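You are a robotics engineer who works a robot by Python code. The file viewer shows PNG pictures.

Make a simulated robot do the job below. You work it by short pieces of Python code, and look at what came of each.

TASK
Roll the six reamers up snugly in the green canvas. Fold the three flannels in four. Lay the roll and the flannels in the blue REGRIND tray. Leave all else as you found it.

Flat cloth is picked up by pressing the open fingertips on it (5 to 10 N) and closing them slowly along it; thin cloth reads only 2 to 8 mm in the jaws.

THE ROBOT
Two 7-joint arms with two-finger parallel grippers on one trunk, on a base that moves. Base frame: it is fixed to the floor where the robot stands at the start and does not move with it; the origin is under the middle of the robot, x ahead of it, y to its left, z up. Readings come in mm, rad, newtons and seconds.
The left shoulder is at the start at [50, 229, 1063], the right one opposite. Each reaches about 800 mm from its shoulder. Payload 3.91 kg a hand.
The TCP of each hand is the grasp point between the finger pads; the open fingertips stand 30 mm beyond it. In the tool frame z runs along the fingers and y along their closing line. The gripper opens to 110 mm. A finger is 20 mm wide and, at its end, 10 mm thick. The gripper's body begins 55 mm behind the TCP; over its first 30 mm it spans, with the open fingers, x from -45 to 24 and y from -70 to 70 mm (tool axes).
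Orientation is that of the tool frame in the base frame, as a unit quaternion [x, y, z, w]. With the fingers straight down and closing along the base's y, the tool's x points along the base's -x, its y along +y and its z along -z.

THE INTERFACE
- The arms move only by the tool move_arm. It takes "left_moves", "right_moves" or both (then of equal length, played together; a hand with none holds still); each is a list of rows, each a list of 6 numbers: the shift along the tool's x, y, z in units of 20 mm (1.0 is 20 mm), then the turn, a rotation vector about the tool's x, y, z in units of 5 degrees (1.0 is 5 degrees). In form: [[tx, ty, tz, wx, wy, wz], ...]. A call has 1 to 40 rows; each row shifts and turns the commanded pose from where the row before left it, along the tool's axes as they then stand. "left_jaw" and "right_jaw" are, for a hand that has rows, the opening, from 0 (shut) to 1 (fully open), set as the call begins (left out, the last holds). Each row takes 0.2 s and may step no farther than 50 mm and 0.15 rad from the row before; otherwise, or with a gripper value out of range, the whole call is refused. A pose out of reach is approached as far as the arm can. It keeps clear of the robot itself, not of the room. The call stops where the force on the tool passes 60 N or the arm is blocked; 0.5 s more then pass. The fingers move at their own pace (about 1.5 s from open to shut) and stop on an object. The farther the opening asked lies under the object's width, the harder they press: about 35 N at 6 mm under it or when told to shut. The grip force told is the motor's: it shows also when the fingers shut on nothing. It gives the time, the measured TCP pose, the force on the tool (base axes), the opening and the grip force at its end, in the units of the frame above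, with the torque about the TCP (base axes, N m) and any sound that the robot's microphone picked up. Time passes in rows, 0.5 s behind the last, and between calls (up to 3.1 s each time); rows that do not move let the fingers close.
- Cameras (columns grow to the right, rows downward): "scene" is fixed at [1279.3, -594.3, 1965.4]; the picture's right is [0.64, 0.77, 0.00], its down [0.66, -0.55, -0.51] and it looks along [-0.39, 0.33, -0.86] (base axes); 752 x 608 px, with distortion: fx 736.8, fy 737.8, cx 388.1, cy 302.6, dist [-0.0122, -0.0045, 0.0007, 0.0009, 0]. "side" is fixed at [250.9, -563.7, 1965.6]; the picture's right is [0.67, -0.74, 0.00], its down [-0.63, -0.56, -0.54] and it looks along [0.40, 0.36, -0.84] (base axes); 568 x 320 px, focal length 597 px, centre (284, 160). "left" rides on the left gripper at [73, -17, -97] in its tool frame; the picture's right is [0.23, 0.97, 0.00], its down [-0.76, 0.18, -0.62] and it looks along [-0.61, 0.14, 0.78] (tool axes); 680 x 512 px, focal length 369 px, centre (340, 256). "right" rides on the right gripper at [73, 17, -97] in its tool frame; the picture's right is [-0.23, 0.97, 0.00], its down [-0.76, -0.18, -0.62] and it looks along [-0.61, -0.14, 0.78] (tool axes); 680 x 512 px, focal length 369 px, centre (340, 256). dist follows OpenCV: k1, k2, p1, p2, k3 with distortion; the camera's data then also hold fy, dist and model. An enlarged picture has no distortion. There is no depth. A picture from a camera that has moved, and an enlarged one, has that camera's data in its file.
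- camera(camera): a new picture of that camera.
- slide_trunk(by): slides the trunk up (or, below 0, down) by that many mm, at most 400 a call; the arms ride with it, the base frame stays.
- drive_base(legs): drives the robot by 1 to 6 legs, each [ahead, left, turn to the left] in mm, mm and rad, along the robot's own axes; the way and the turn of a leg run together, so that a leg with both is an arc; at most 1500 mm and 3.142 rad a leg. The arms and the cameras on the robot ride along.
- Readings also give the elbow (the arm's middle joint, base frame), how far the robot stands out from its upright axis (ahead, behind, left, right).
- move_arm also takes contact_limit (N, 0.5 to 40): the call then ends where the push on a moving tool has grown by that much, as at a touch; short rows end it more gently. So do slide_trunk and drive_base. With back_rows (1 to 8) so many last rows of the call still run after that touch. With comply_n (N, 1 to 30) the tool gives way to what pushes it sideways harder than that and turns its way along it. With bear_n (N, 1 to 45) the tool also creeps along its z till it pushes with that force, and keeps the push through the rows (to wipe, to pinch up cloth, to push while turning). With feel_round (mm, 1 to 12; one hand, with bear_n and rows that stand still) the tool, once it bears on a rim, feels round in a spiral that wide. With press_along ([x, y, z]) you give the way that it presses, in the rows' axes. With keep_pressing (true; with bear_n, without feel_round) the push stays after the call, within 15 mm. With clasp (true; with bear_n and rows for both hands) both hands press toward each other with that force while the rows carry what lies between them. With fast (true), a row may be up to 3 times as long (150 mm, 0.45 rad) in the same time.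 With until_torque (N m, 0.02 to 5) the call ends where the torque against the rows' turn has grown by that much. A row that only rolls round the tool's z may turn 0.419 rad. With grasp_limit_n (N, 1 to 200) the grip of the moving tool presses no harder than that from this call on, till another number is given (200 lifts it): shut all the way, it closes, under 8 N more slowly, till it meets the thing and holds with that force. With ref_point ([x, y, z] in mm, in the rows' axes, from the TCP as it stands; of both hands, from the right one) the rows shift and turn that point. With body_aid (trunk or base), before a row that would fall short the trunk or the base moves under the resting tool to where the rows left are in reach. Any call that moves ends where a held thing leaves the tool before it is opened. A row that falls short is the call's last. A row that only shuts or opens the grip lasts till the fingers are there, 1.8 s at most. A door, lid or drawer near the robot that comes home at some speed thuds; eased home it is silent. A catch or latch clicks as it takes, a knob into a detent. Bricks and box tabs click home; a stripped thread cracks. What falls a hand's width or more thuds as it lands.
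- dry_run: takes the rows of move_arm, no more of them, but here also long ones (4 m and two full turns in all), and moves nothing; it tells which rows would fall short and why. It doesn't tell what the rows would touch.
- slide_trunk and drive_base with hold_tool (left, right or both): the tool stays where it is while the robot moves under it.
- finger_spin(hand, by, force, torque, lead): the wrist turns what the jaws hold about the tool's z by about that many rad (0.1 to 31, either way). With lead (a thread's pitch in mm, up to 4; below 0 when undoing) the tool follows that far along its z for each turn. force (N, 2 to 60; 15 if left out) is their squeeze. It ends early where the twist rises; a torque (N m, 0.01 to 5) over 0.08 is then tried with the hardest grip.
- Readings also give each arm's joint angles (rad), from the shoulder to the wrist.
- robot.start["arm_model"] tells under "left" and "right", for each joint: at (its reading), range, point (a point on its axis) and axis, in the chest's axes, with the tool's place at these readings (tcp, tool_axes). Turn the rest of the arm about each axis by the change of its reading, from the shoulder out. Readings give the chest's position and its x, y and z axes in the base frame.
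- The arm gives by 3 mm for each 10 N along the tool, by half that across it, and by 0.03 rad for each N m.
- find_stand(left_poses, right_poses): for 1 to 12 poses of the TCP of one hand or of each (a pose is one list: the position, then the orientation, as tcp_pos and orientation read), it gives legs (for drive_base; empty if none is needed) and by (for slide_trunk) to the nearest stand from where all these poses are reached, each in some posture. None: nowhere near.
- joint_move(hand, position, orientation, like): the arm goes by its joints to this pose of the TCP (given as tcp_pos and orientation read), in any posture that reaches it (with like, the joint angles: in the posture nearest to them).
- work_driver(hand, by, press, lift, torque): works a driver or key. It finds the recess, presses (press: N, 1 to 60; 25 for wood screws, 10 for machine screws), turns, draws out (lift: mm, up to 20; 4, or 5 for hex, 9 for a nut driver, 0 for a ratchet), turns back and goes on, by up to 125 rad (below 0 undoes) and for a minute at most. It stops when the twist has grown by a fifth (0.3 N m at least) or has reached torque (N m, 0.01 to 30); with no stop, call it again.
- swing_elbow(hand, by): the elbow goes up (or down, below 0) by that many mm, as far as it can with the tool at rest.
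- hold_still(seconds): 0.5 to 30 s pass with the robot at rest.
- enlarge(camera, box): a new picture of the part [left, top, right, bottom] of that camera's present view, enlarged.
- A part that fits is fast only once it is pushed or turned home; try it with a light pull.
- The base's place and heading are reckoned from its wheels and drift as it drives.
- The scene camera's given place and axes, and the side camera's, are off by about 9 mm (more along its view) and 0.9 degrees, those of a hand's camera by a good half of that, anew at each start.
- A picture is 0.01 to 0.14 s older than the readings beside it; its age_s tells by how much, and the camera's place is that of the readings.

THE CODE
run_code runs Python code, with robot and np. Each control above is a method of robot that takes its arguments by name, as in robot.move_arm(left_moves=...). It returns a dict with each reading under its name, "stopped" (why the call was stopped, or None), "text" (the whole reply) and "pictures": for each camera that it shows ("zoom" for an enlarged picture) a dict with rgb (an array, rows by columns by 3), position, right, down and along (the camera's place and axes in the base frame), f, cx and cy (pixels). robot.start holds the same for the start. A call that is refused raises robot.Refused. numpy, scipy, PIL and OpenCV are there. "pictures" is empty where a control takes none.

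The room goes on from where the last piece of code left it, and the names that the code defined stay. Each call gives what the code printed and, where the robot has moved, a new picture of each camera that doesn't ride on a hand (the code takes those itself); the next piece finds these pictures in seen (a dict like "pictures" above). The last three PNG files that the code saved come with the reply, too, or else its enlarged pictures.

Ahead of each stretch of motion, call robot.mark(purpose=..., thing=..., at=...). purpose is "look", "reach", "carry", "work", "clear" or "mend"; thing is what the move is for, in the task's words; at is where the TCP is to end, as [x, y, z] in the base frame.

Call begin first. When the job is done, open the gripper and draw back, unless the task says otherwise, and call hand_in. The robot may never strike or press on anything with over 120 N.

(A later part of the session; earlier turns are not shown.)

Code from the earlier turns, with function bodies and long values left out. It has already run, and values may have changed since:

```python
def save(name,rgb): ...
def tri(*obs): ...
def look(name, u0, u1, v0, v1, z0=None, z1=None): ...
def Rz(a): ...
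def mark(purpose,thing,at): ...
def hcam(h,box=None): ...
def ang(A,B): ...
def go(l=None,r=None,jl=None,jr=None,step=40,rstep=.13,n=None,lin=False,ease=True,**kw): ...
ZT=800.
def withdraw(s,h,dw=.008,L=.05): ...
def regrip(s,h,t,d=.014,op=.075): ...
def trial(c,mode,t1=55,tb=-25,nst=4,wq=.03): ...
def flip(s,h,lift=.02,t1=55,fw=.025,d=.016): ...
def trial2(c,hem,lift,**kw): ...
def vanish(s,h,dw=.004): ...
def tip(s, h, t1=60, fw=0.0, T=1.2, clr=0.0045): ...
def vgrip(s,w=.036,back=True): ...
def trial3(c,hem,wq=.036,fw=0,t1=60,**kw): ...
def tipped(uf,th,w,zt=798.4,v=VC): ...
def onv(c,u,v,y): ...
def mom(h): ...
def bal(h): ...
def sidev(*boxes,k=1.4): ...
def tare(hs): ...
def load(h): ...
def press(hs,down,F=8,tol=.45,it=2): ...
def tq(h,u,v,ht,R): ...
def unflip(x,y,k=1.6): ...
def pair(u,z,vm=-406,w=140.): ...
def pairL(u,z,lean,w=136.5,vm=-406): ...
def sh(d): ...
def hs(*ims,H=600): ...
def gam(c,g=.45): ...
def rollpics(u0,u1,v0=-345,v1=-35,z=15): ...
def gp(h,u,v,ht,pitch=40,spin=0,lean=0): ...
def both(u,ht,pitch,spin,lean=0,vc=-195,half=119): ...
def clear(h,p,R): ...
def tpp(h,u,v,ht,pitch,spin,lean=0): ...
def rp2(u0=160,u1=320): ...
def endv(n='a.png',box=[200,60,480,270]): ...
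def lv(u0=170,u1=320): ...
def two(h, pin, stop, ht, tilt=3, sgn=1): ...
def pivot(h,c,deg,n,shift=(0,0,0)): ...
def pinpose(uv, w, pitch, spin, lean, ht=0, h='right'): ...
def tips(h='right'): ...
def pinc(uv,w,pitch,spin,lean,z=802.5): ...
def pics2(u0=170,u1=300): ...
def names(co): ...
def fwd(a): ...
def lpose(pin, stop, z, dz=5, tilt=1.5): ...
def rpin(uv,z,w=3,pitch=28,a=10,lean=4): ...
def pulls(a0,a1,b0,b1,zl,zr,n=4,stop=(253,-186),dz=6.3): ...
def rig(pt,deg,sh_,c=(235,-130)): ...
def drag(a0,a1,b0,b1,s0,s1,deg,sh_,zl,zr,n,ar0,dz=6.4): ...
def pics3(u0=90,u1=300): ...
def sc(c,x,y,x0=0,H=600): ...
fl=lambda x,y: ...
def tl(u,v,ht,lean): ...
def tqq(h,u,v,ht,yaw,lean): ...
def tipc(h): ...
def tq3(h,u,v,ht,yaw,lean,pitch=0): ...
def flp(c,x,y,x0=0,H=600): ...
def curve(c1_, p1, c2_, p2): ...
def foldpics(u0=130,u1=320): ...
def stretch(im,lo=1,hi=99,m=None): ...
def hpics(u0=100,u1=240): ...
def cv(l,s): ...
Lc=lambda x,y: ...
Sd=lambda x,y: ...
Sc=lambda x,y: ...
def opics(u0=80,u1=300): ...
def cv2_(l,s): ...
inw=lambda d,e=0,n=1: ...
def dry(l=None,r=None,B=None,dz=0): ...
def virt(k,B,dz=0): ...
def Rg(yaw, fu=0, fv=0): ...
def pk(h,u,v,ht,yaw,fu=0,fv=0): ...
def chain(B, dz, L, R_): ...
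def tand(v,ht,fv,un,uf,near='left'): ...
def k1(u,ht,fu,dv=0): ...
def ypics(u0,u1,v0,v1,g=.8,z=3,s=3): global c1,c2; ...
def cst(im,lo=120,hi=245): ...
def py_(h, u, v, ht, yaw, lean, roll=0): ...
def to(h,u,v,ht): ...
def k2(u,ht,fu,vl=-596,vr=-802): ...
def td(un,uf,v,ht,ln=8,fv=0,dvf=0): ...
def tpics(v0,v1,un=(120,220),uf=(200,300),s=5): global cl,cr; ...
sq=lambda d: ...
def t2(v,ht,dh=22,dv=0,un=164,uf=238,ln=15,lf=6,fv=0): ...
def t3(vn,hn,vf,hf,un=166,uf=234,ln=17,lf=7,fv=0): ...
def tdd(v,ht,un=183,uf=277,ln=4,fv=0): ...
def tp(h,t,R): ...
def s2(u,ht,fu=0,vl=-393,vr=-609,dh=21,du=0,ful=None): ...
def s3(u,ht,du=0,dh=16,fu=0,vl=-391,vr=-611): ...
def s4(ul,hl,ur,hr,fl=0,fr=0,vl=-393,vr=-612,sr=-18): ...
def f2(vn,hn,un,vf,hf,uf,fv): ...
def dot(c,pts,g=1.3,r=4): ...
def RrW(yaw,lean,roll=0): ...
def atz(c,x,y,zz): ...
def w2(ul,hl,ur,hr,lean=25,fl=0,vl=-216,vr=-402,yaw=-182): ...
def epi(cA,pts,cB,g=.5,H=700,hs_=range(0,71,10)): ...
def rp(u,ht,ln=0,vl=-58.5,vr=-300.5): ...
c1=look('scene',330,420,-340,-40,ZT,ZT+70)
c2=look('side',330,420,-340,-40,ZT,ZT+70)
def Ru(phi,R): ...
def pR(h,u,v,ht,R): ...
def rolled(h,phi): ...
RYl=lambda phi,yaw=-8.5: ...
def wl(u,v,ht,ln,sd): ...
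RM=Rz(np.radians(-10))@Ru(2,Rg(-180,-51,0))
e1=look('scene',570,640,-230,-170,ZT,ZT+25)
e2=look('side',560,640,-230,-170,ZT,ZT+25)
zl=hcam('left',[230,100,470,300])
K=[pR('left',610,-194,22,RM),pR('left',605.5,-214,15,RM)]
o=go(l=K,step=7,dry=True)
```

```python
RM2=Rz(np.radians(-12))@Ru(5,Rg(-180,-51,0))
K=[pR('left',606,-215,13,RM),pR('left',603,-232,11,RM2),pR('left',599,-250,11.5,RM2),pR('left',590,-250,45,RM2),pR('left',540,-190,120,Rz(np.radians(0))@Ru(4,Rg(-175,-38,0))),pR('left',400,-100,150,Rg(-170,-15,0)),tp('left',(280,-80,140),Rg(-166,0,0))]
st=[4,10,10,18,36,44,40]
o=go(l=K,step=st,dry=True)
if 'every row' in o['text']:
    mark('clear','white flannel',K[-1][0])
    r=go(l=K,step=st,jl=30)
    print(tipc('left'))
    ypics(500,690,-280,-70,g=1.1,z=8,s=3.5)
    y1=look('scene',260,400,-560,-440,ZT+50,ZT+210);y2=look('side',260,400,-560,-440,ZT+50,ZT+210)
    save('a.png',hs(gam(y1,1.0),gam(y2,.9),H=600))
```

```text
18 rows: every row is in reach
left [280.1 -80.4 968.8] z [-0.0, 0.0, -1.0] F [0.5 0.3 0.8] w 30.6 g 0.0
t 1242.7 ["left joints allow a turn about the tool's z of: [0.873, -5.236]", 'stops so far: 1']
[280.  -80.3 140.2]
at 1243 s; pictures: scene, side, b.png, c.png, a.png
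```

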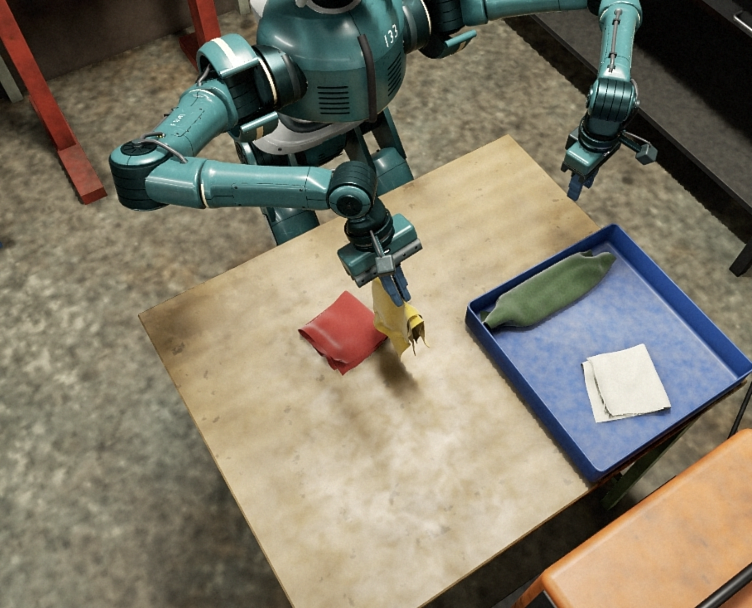

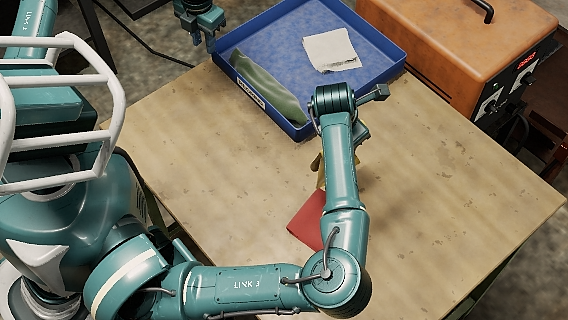

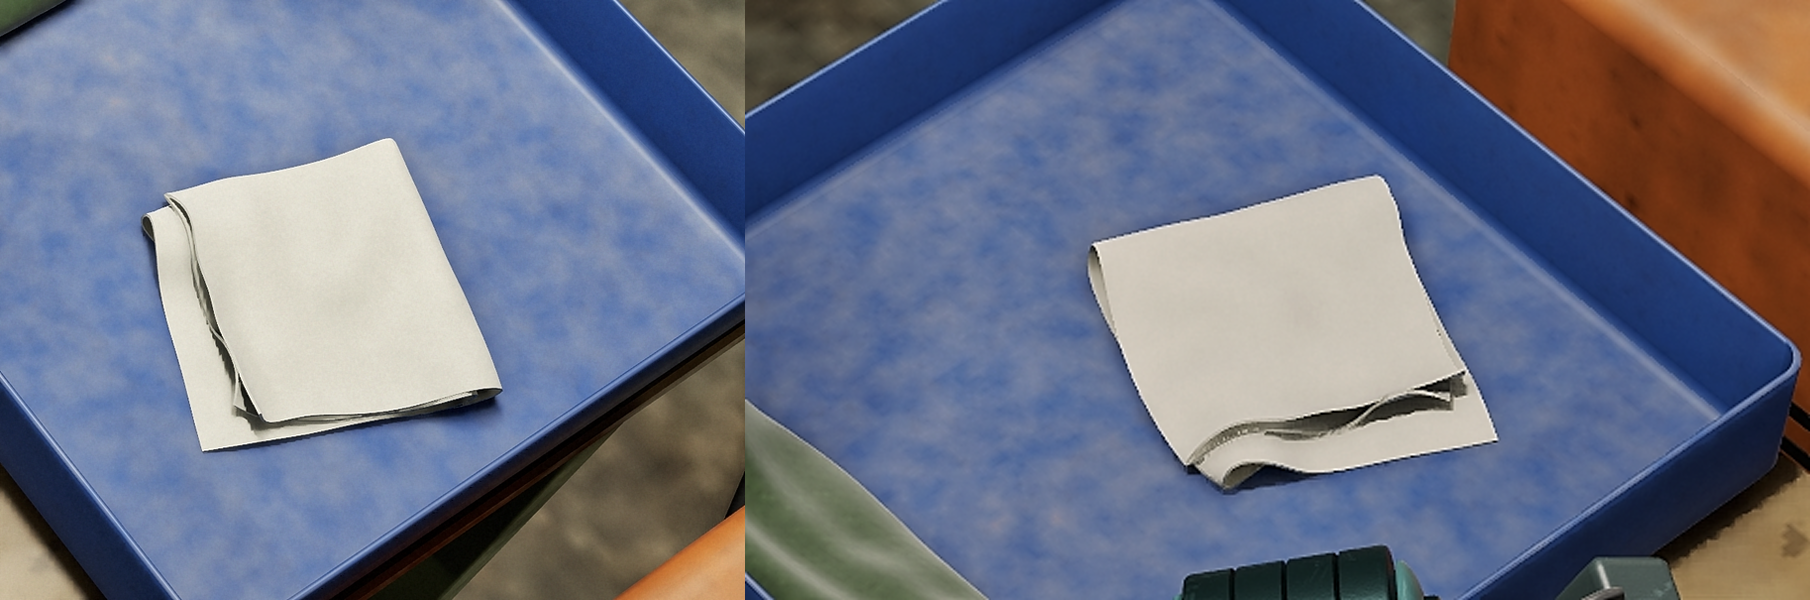

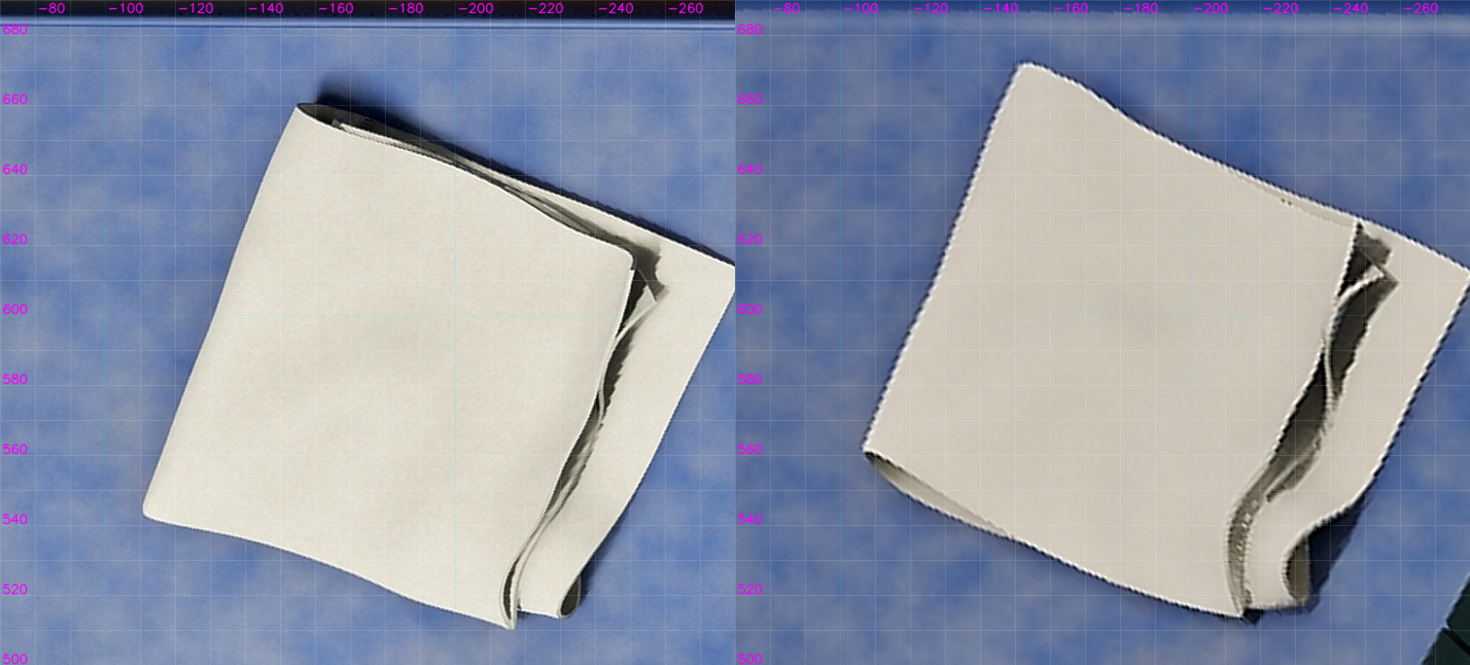

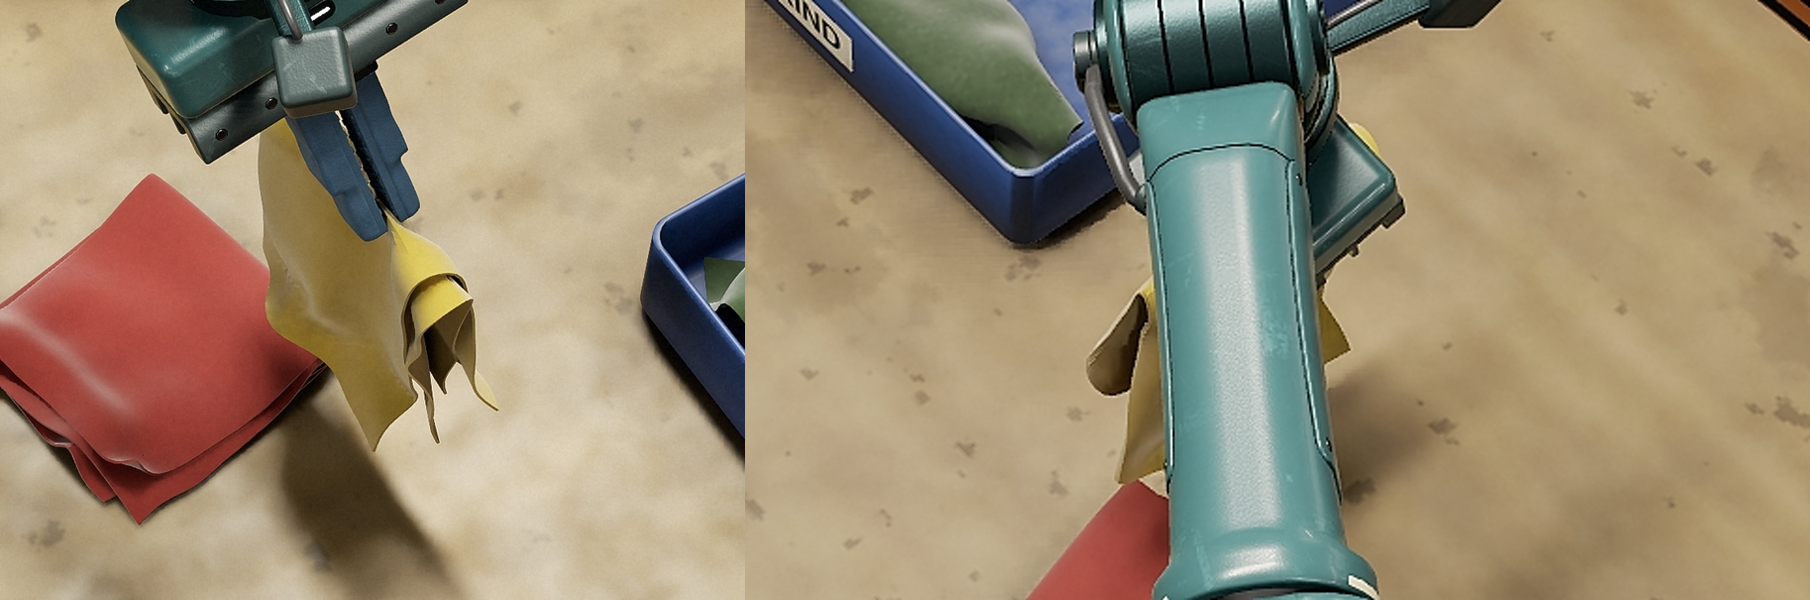

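```python
for n,p,q in(('L3 crest',(236,370),(1397,396)),('L4 corner',(264,421),(1464,372)),('L3 corner',(233,406),(1452,401)),('near top',(166,194),(1188,464)),('low far',(202,451),(1497,440)),('low near',(143,218),(1225,480)),('fold far',(501,390),(1381,177)),('fold near',(388,139),(1092,244))):
    x,e=tri(sc(c1,*p),sc(c2,*q,745));print(n,(x-[0,0,ZT]).round(1),e)
e1=look('scene',550,630,-280,-220,ZT,ZT+25);e2=look('side',540,630,-280,-220,ZT,ZT+25)
save('a.png',hs(gam(e1,1.1),gam(e2,1.1),H=600))
RM=Rz(np.radians(-21))@Ru(2,Rg(-180,-48,0))
dry(l=[pR('left',603,-240,40,RM),pR('left',603,-240,9,RM),pR('left',612,-205,75,RM),pR('left',597,-252,15,RM)])
```

```text
L3 crest [ 592.7 -247.1   14.7] [2.0, 2.0]
L4 corner [ 617.8 -255.8   18.7] [0.9, 0.9]
L3 corner [ 605.4 -262.1   17.2] [0.6, 0.6]
near top [ 511.6 -218.2   13. ] [0.3, 0.3]
low far [ 612.  -281.4    6.8] [0.8, 0.8]
low near [ 515.7 -234.8   14.8] [1.0, 1.0]
fold far [ 661.4 -162.9   21.5] [0.5, 0.5]
fold near [ 547.  -123.6   28.8] [1.8, 1.8]
4 rows: left hand would fall short: row 1, 2, 3, 4 (row 1: joint 7 at its end (1 is at the shoulder); short by 22.0 mm and 0.052 rad; the last pose is in reach with the trunk moved by -50.0 mm; with body_aid the robot looks for a place from which the rows are in reach)
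at 1243 s; pictures: scene, side, a.png
```

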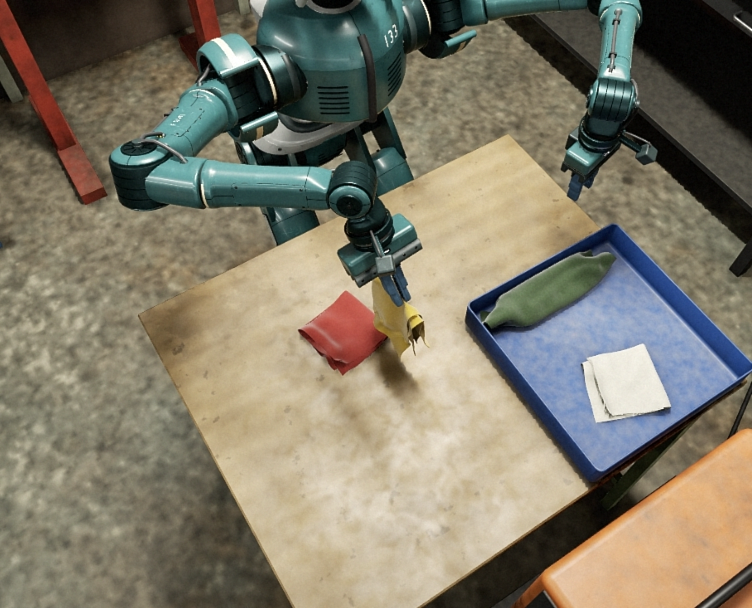

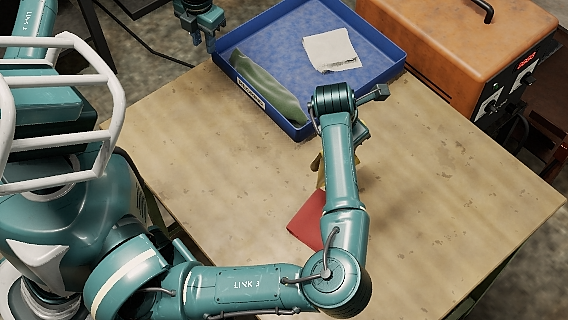

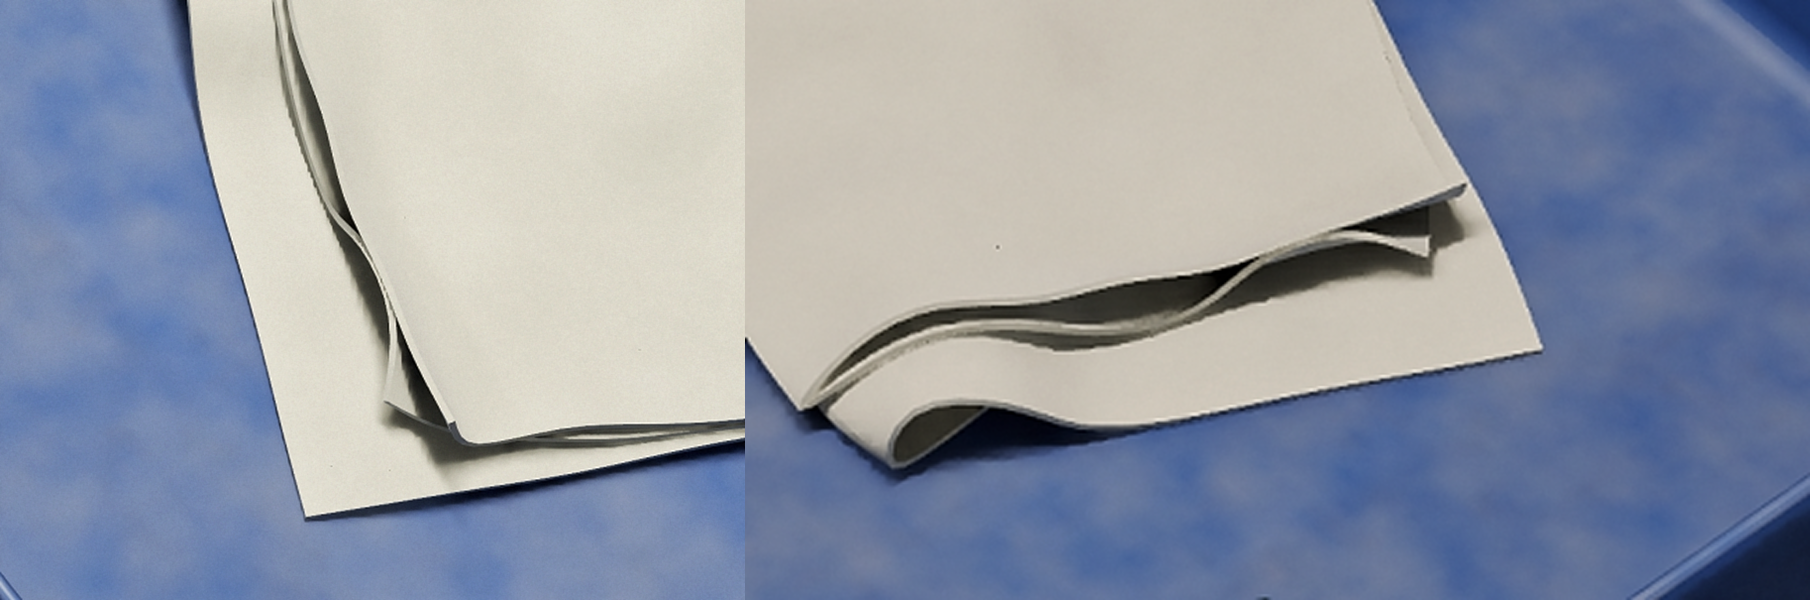

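```python
def mendK(yw,ln,sd):
    R=Rz(np.radians(yw))@Ru(sd,Rg(-180,-ln,0))
    return R,[pR('left',420,-130,140,Rg(-172,-20,0)),pR('left',560,-215,90,Rz(np.radians(yw*.7))@Ru(sd,Rg(-180,-ln+6,0))),pR('left',599,-241,40,R),pR('left',600,-241,10,R),pR('left',604,-228,10,R),pR('left',606,-214,60,R),pR('left',600,-236,40,R),pR('left',597,-247,15,R)]
for yw,ln,sd in((-21,51,2),(-16,51,3),(-12,51,3),(-12,48,3),(-16,54,3)):
    R,K=mendK(yw,ln,sd);print(yw,ln,sd,end=' ');o=go(l=K,step=40,dry=True)
```

```text
-21 51 2 16 rows: left hand would fall short: row 11, 12, 13 (row 11: joint 7 at its end (1 is at the shoulder); short by 6.0 mm and 0.017 rad; another posture of the arm reaches the last pose; with body_aid the robot looks for a place from which the rows are in reach)
-16 51 3 16 rows: every row is in reach
-12 51 3 16 rows: every row is in reach
-12 48 3 16 rows: every row is in reach
-16 54 3 16 rows: every row is in reach
at 1243 s; pictures: scene, side
```

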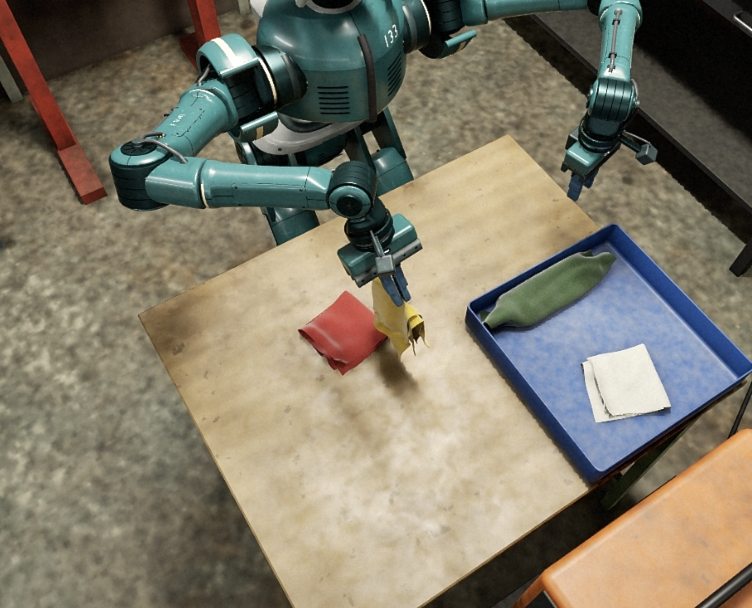

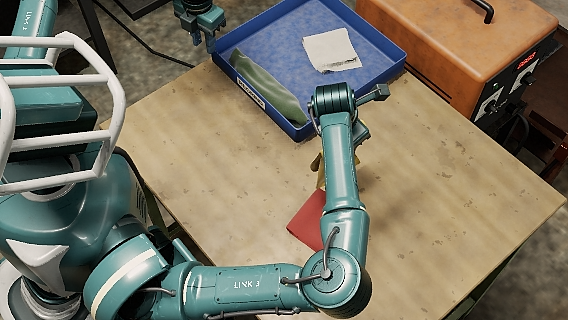

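```python
RM,K=mendK(-16,51,3)
K=K[:2]+[pR('left',600,-239,40,RM),pR('left',601,-239,10,RM)]
mark('mend','white flannel',K[-1][0])
r=go(l=K,step=[40,40,24,10])
print(tipc('left'))
e1=look('scene',550,630,-280,-220,ZT,ZT+25)
zl=hcam('left',[230,100,470,300]);save('b.png',hs(gam(e1,1.1),gam(zl,1.5),H=700))
```

```text
left [ 578.2 -231.5  835.9] z [0.74, -0.24, -0.62] F [ 0.1 -0.1  1. ] w 30.6 g 0.1
t 1246.6 ["left joints allow a turn about the tool's z of: [0.0, -6.109]", 'stops so far: 1']
[ 600.5 -238.7   18.6]
at 1247 s; pictures: scene, side, b.png
```

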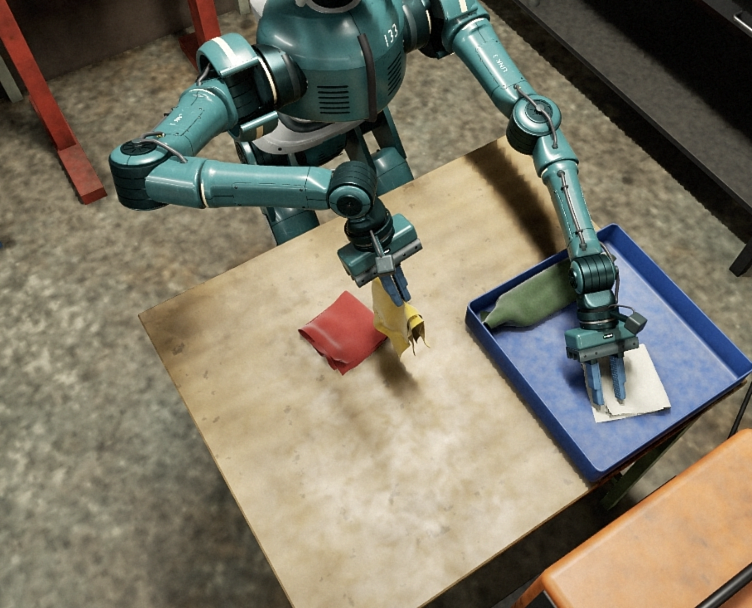

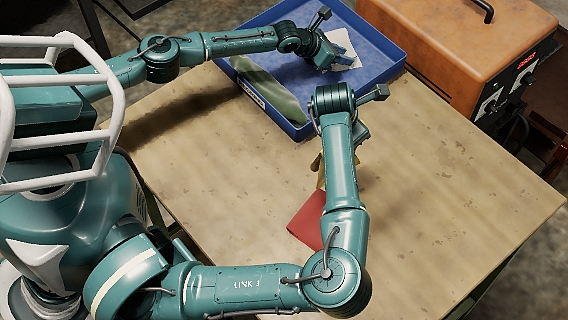

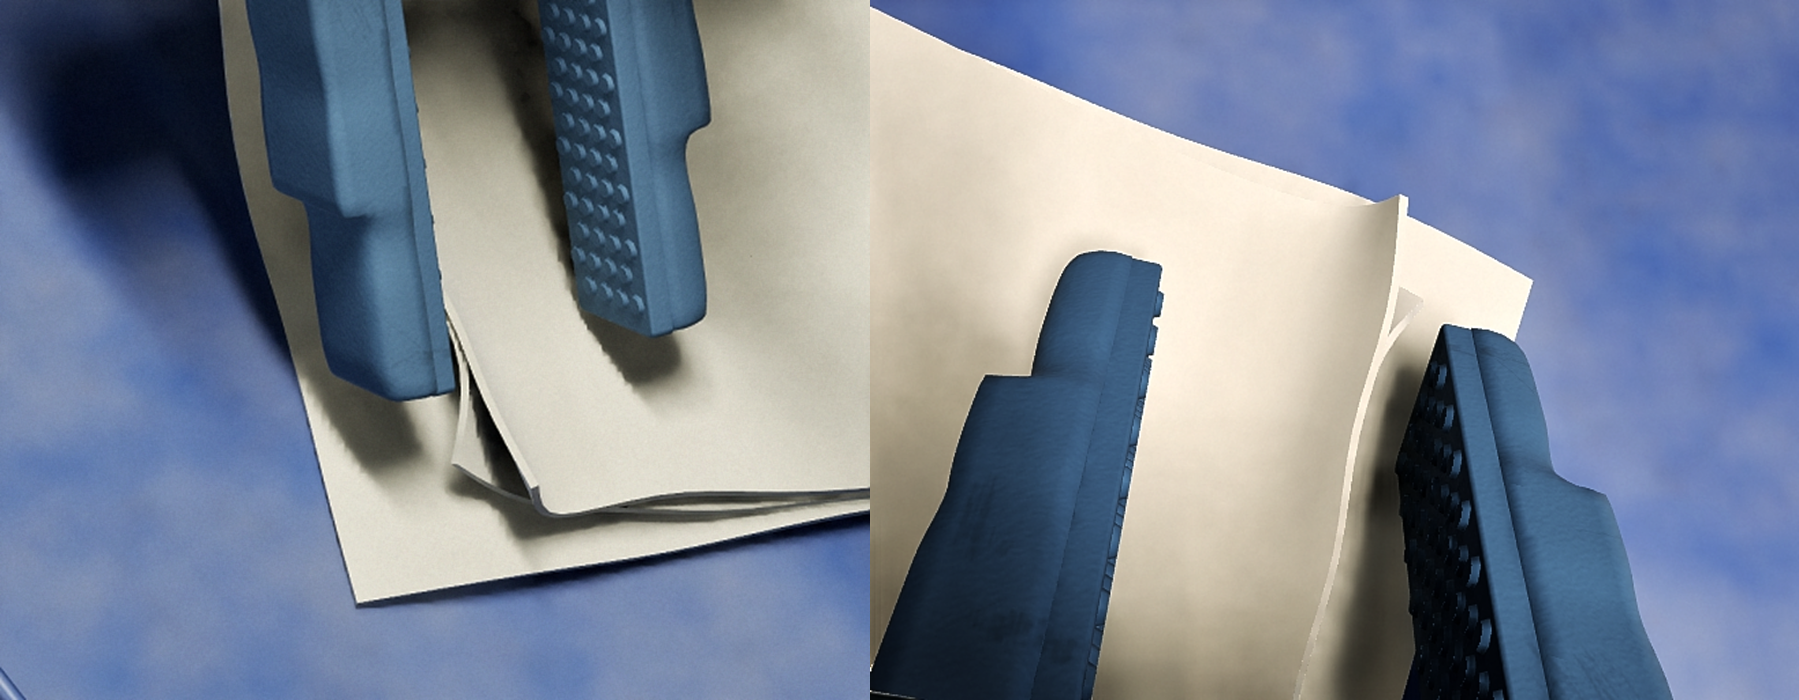

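```python
r=go(l=[pR('left',603.5,-229,9.5,RM)],n=2,jl=0,post=2)
print(tipc('left'))
ypics(500,690,-300,-90,g=1.1,z=7,s=3.5)
e1=look('scene',550,630,-280,-220,ZT,ZT+25)
zl=hcam('left',[230,100,470,300]);save('a.png',hs(gam(e1,1.1),gam(zl,1.5),H=700))
```

```text
left [ 578.5 -230.6  835.8] z [0.74, -0.24, -0.63] F [0.2 0.  0.7] w 2.4 g 35.3
t 1247.8 ['left hand out of reach, approached as far as the arm can: row 1 (row 1: joint 7 at its end (1 is at the shoulder); short by 6.0 mm and 0.0 rad)', "left joints allow a turn about the tool's z of: [0.0, -5.934]", 'stops so far: 1']
[ 600.8 -237.9   18.4]
at 1248 s; pictures: scene, side, b.png, c.png, a.png
```

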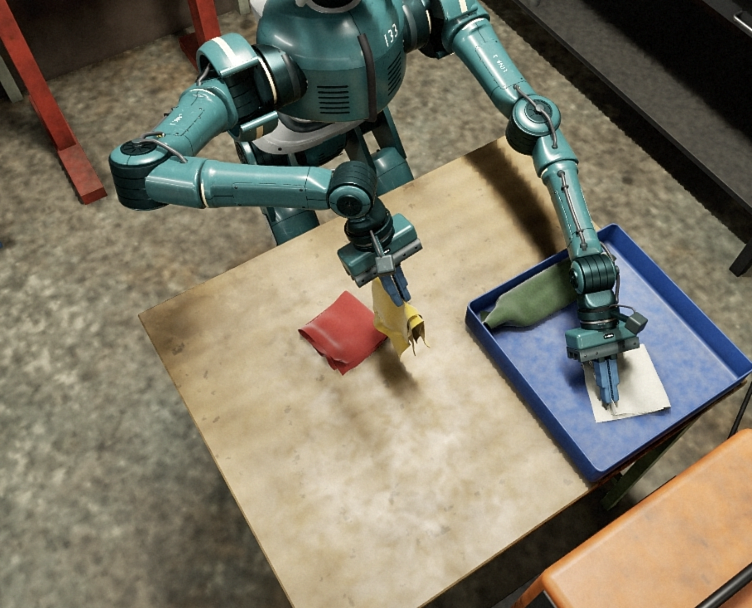

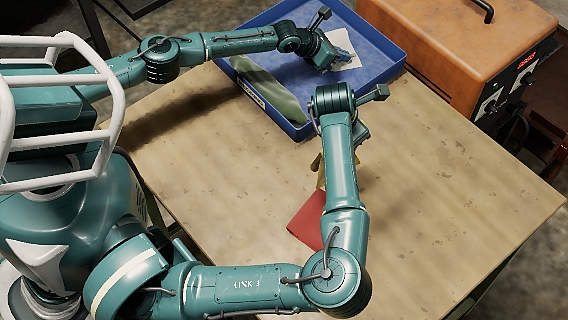

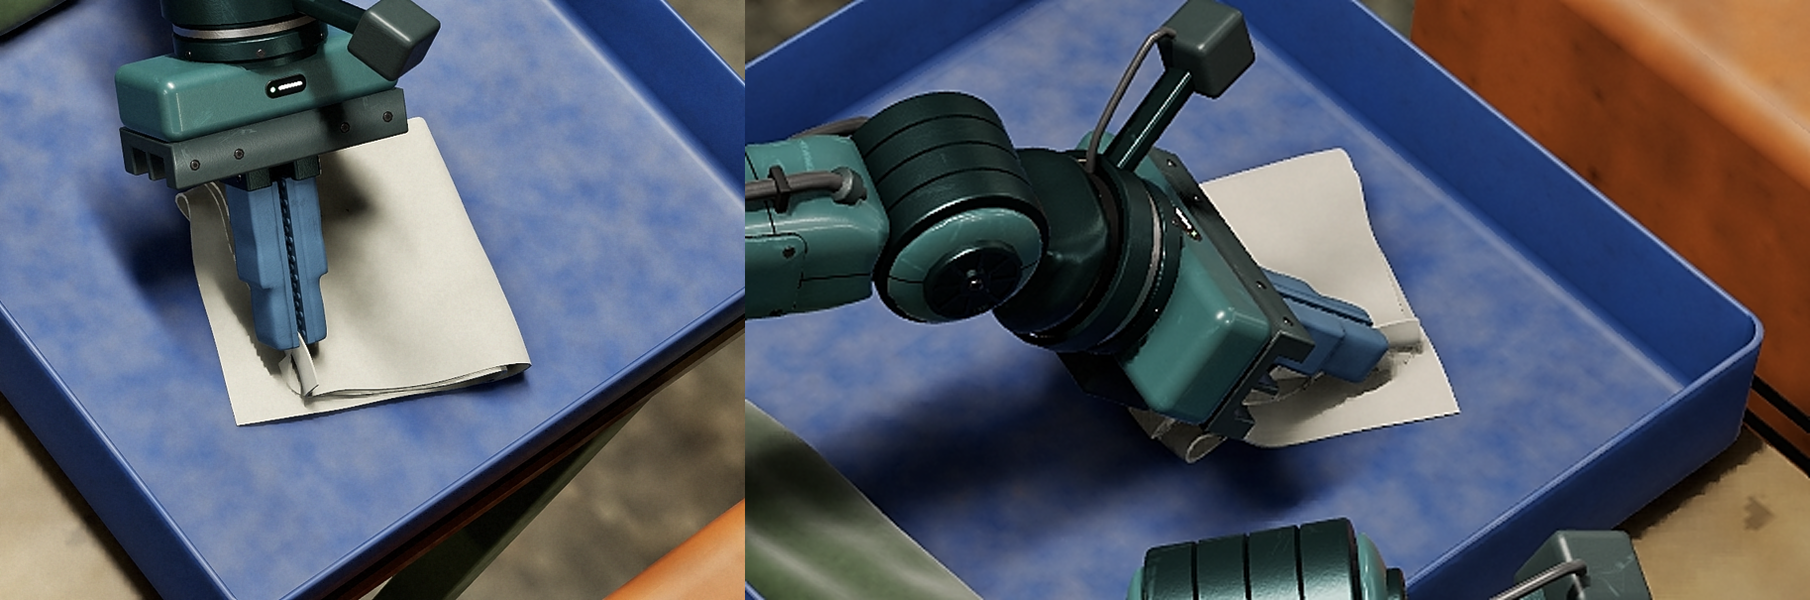

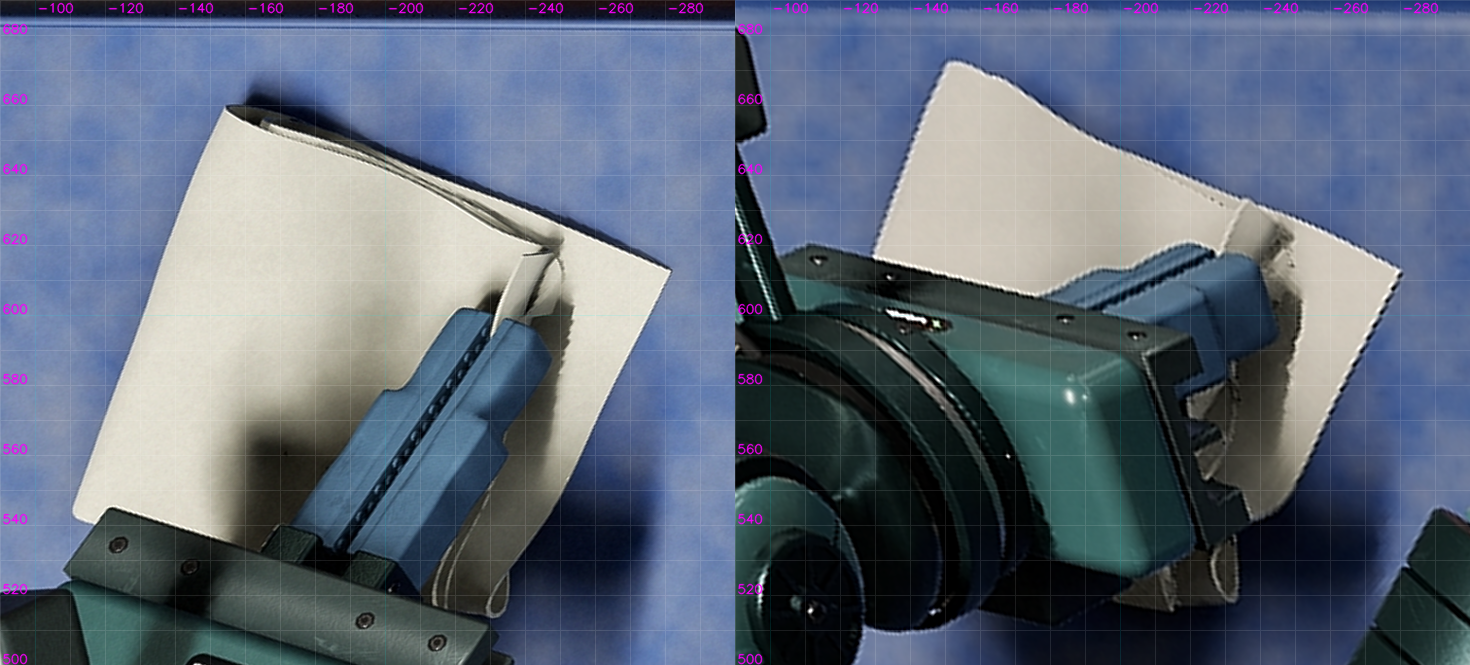

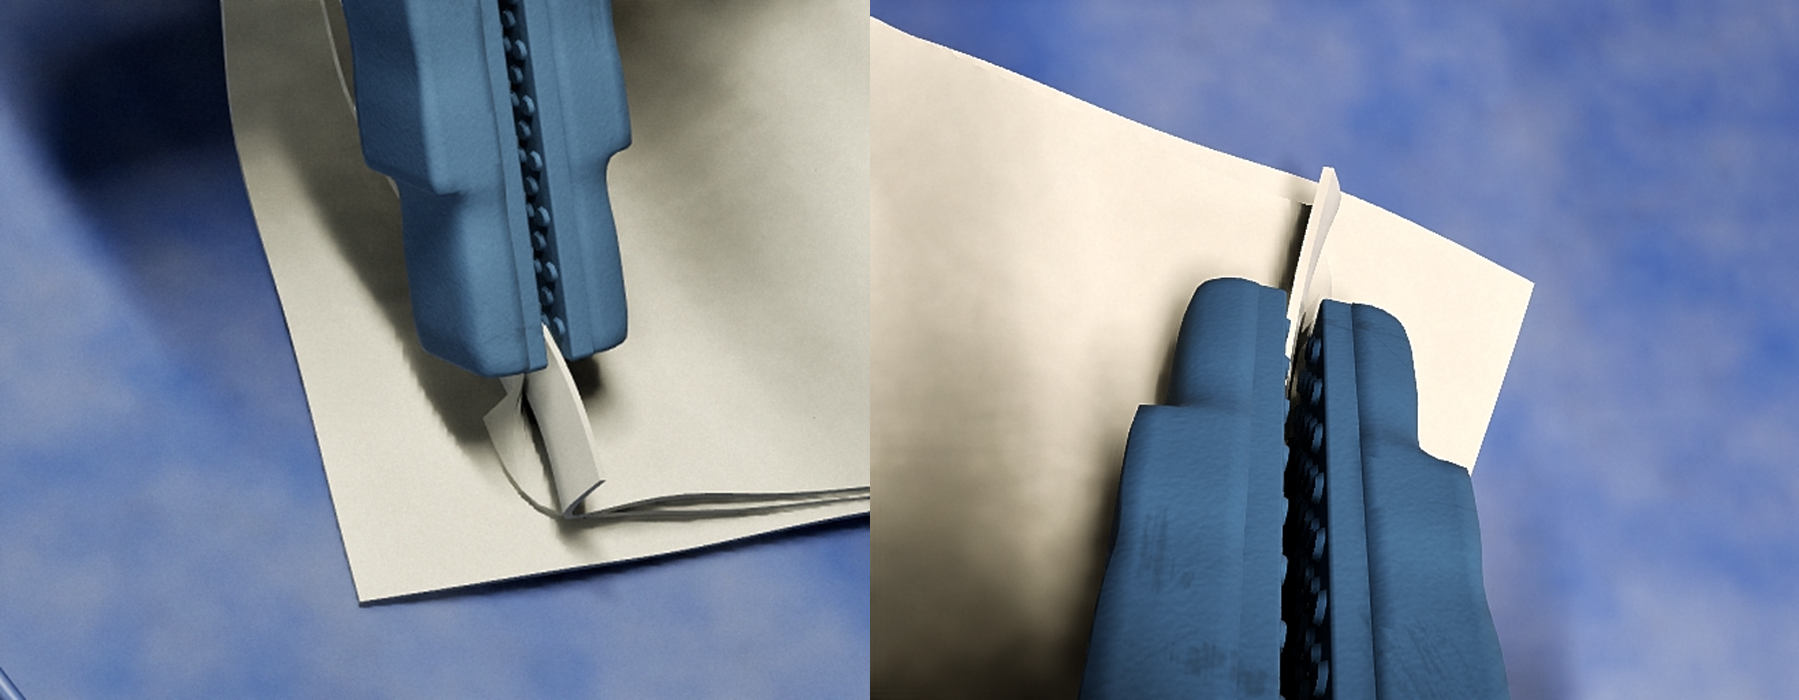

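```python
RM3=Rz(np.radians(-11))@Ru(3,Rg(-180,-51,0))
Ka=[pR('left',601.5,-235,32,Rz(np.radians(-13))@Ru(3,Rg(-180,-51,0))),pR('left',604.5,-225,58,RM3),pR('left',605,-222,82,RM3)]
Kb=[pR('left',599.7,-241,60,RM3),pR('left',594.8,-255.4,34,RM3),pR('left',593,-260.6,15,Rz(np.radians(-14))@Ru(3,Rg(-180,-51,0)))]
o=go(l=Ka+Kb,step=11,dry=True)
if 'every row' in o['text']:
    mark('mend','white flannel',Kb[-1][0])
    r=go(l=Ka,step=12)
    print(tipc('left'))
    ypics(500,690,-300,-90,g=1.1,z=7,s=3.5)
```

```text
16 rows: every row is in reach
left [ 581.9 -217.1  906.1] z [0.76, -0.19, -0.63] F [0.1 0.  0.3] w 2.4 g 35.0
t 1249.9 ["left joints allow a turn about the tool's z of: [0.175, -5.76]", 'stops so far: 1']
[ 604.6 -222.7   88.7]
at 1250 s; pictures: scene, side, a.png, b.png, c.png
```

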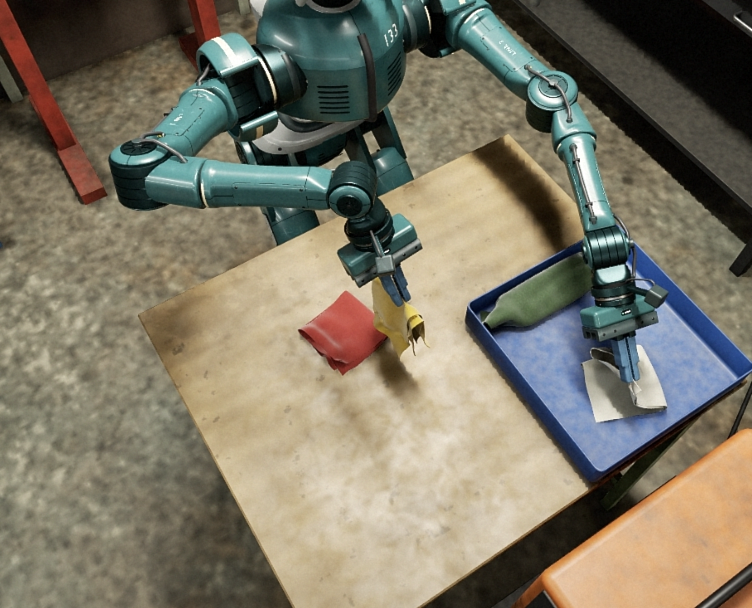

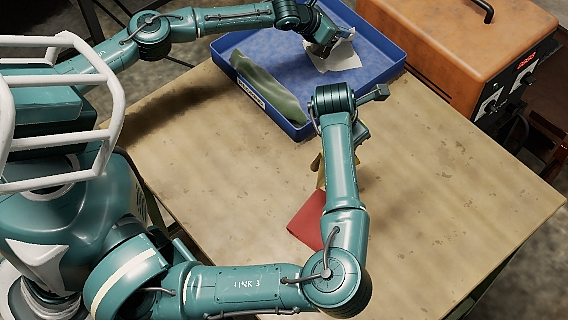

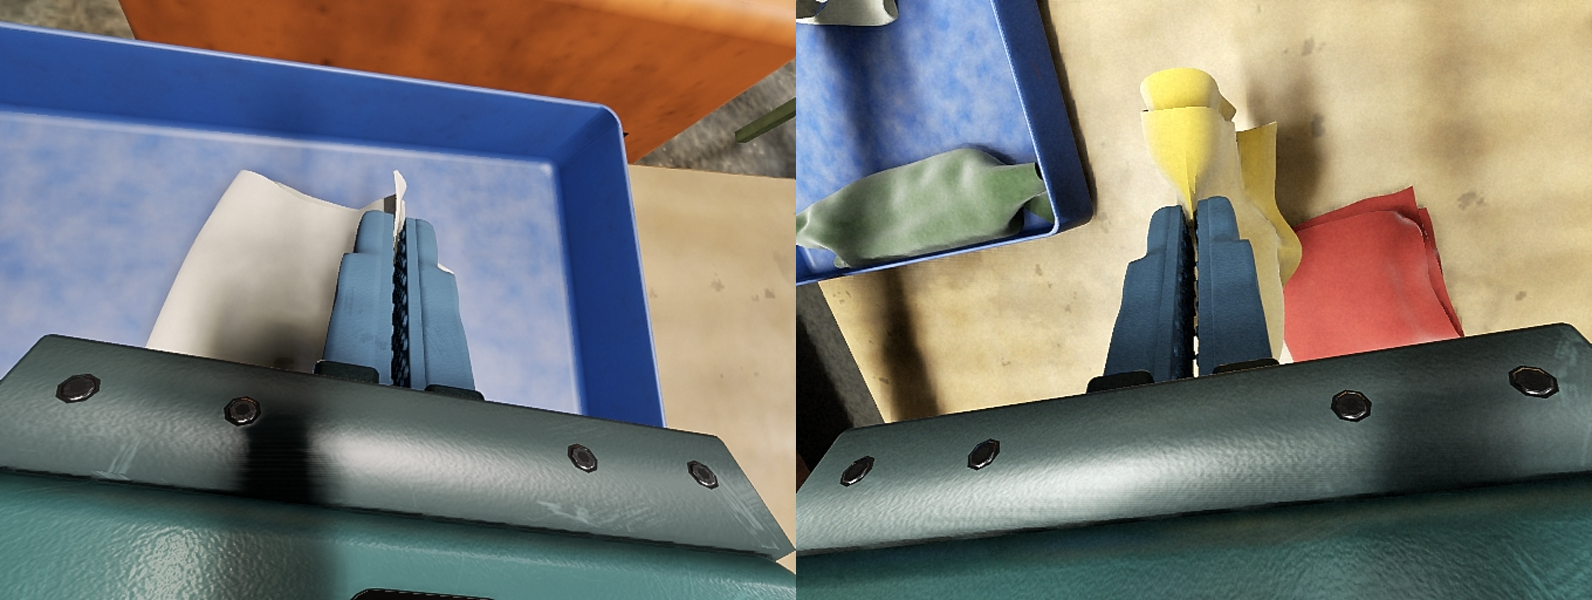

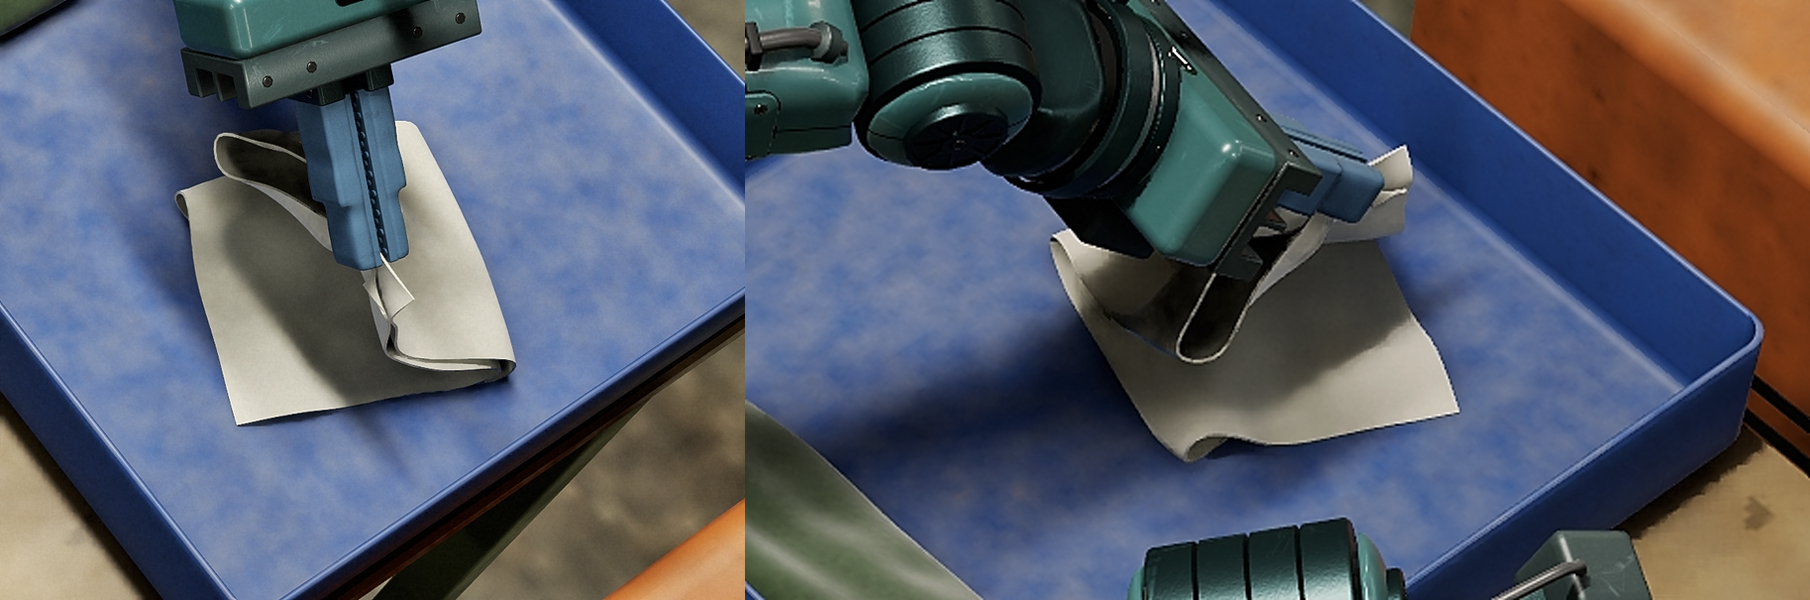

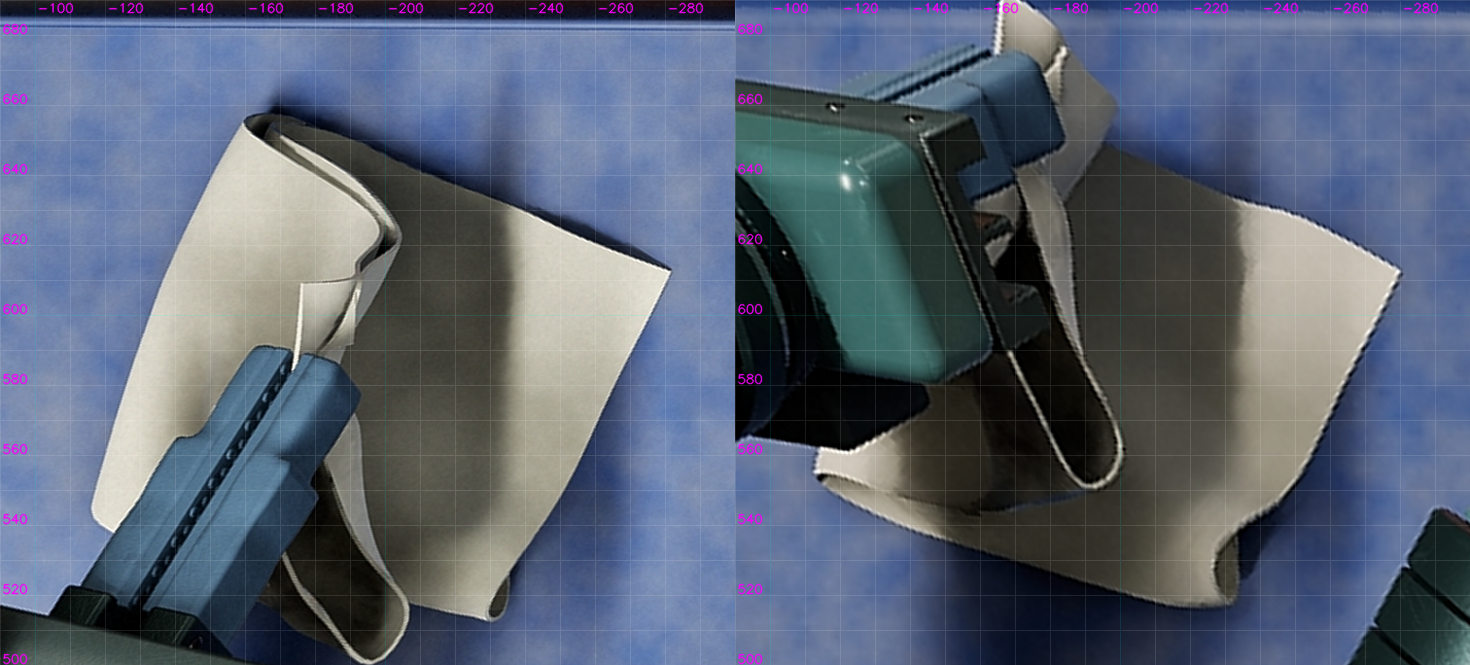

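```python
Kb=[pR('left',600,-242,66,RM3),pR('left',595.5,-257,39,RM3),pR('left',594,-262,16,Rz(np.radians(-14))@Ru(3,Rg(-180,-51,0)))]
o=go(l=Kb,step=11,dry=True)
if 'every row' in o['text']:
    r=go(l=Kb,step=11)
    print(tipc('left'))
    ypics(500,690,-310,-100,g=1.1,z=7,s=3.5)
```

```text
9 rows: every row is in reach
left [ 571.5 -254.9  841.4] z [0.75, -0.21, -0.63] F [-0.   0.1  1.1] w 2.4 g 34.8
t 1252.3 ["left joints allow a turn about the tool's z of: [0.175, -5.76]", 'stops so far: 1']
[ 593.9 -261.4   23.9]
at 1252 s; pictures: scene, side, a.png, b.png, c.png
```

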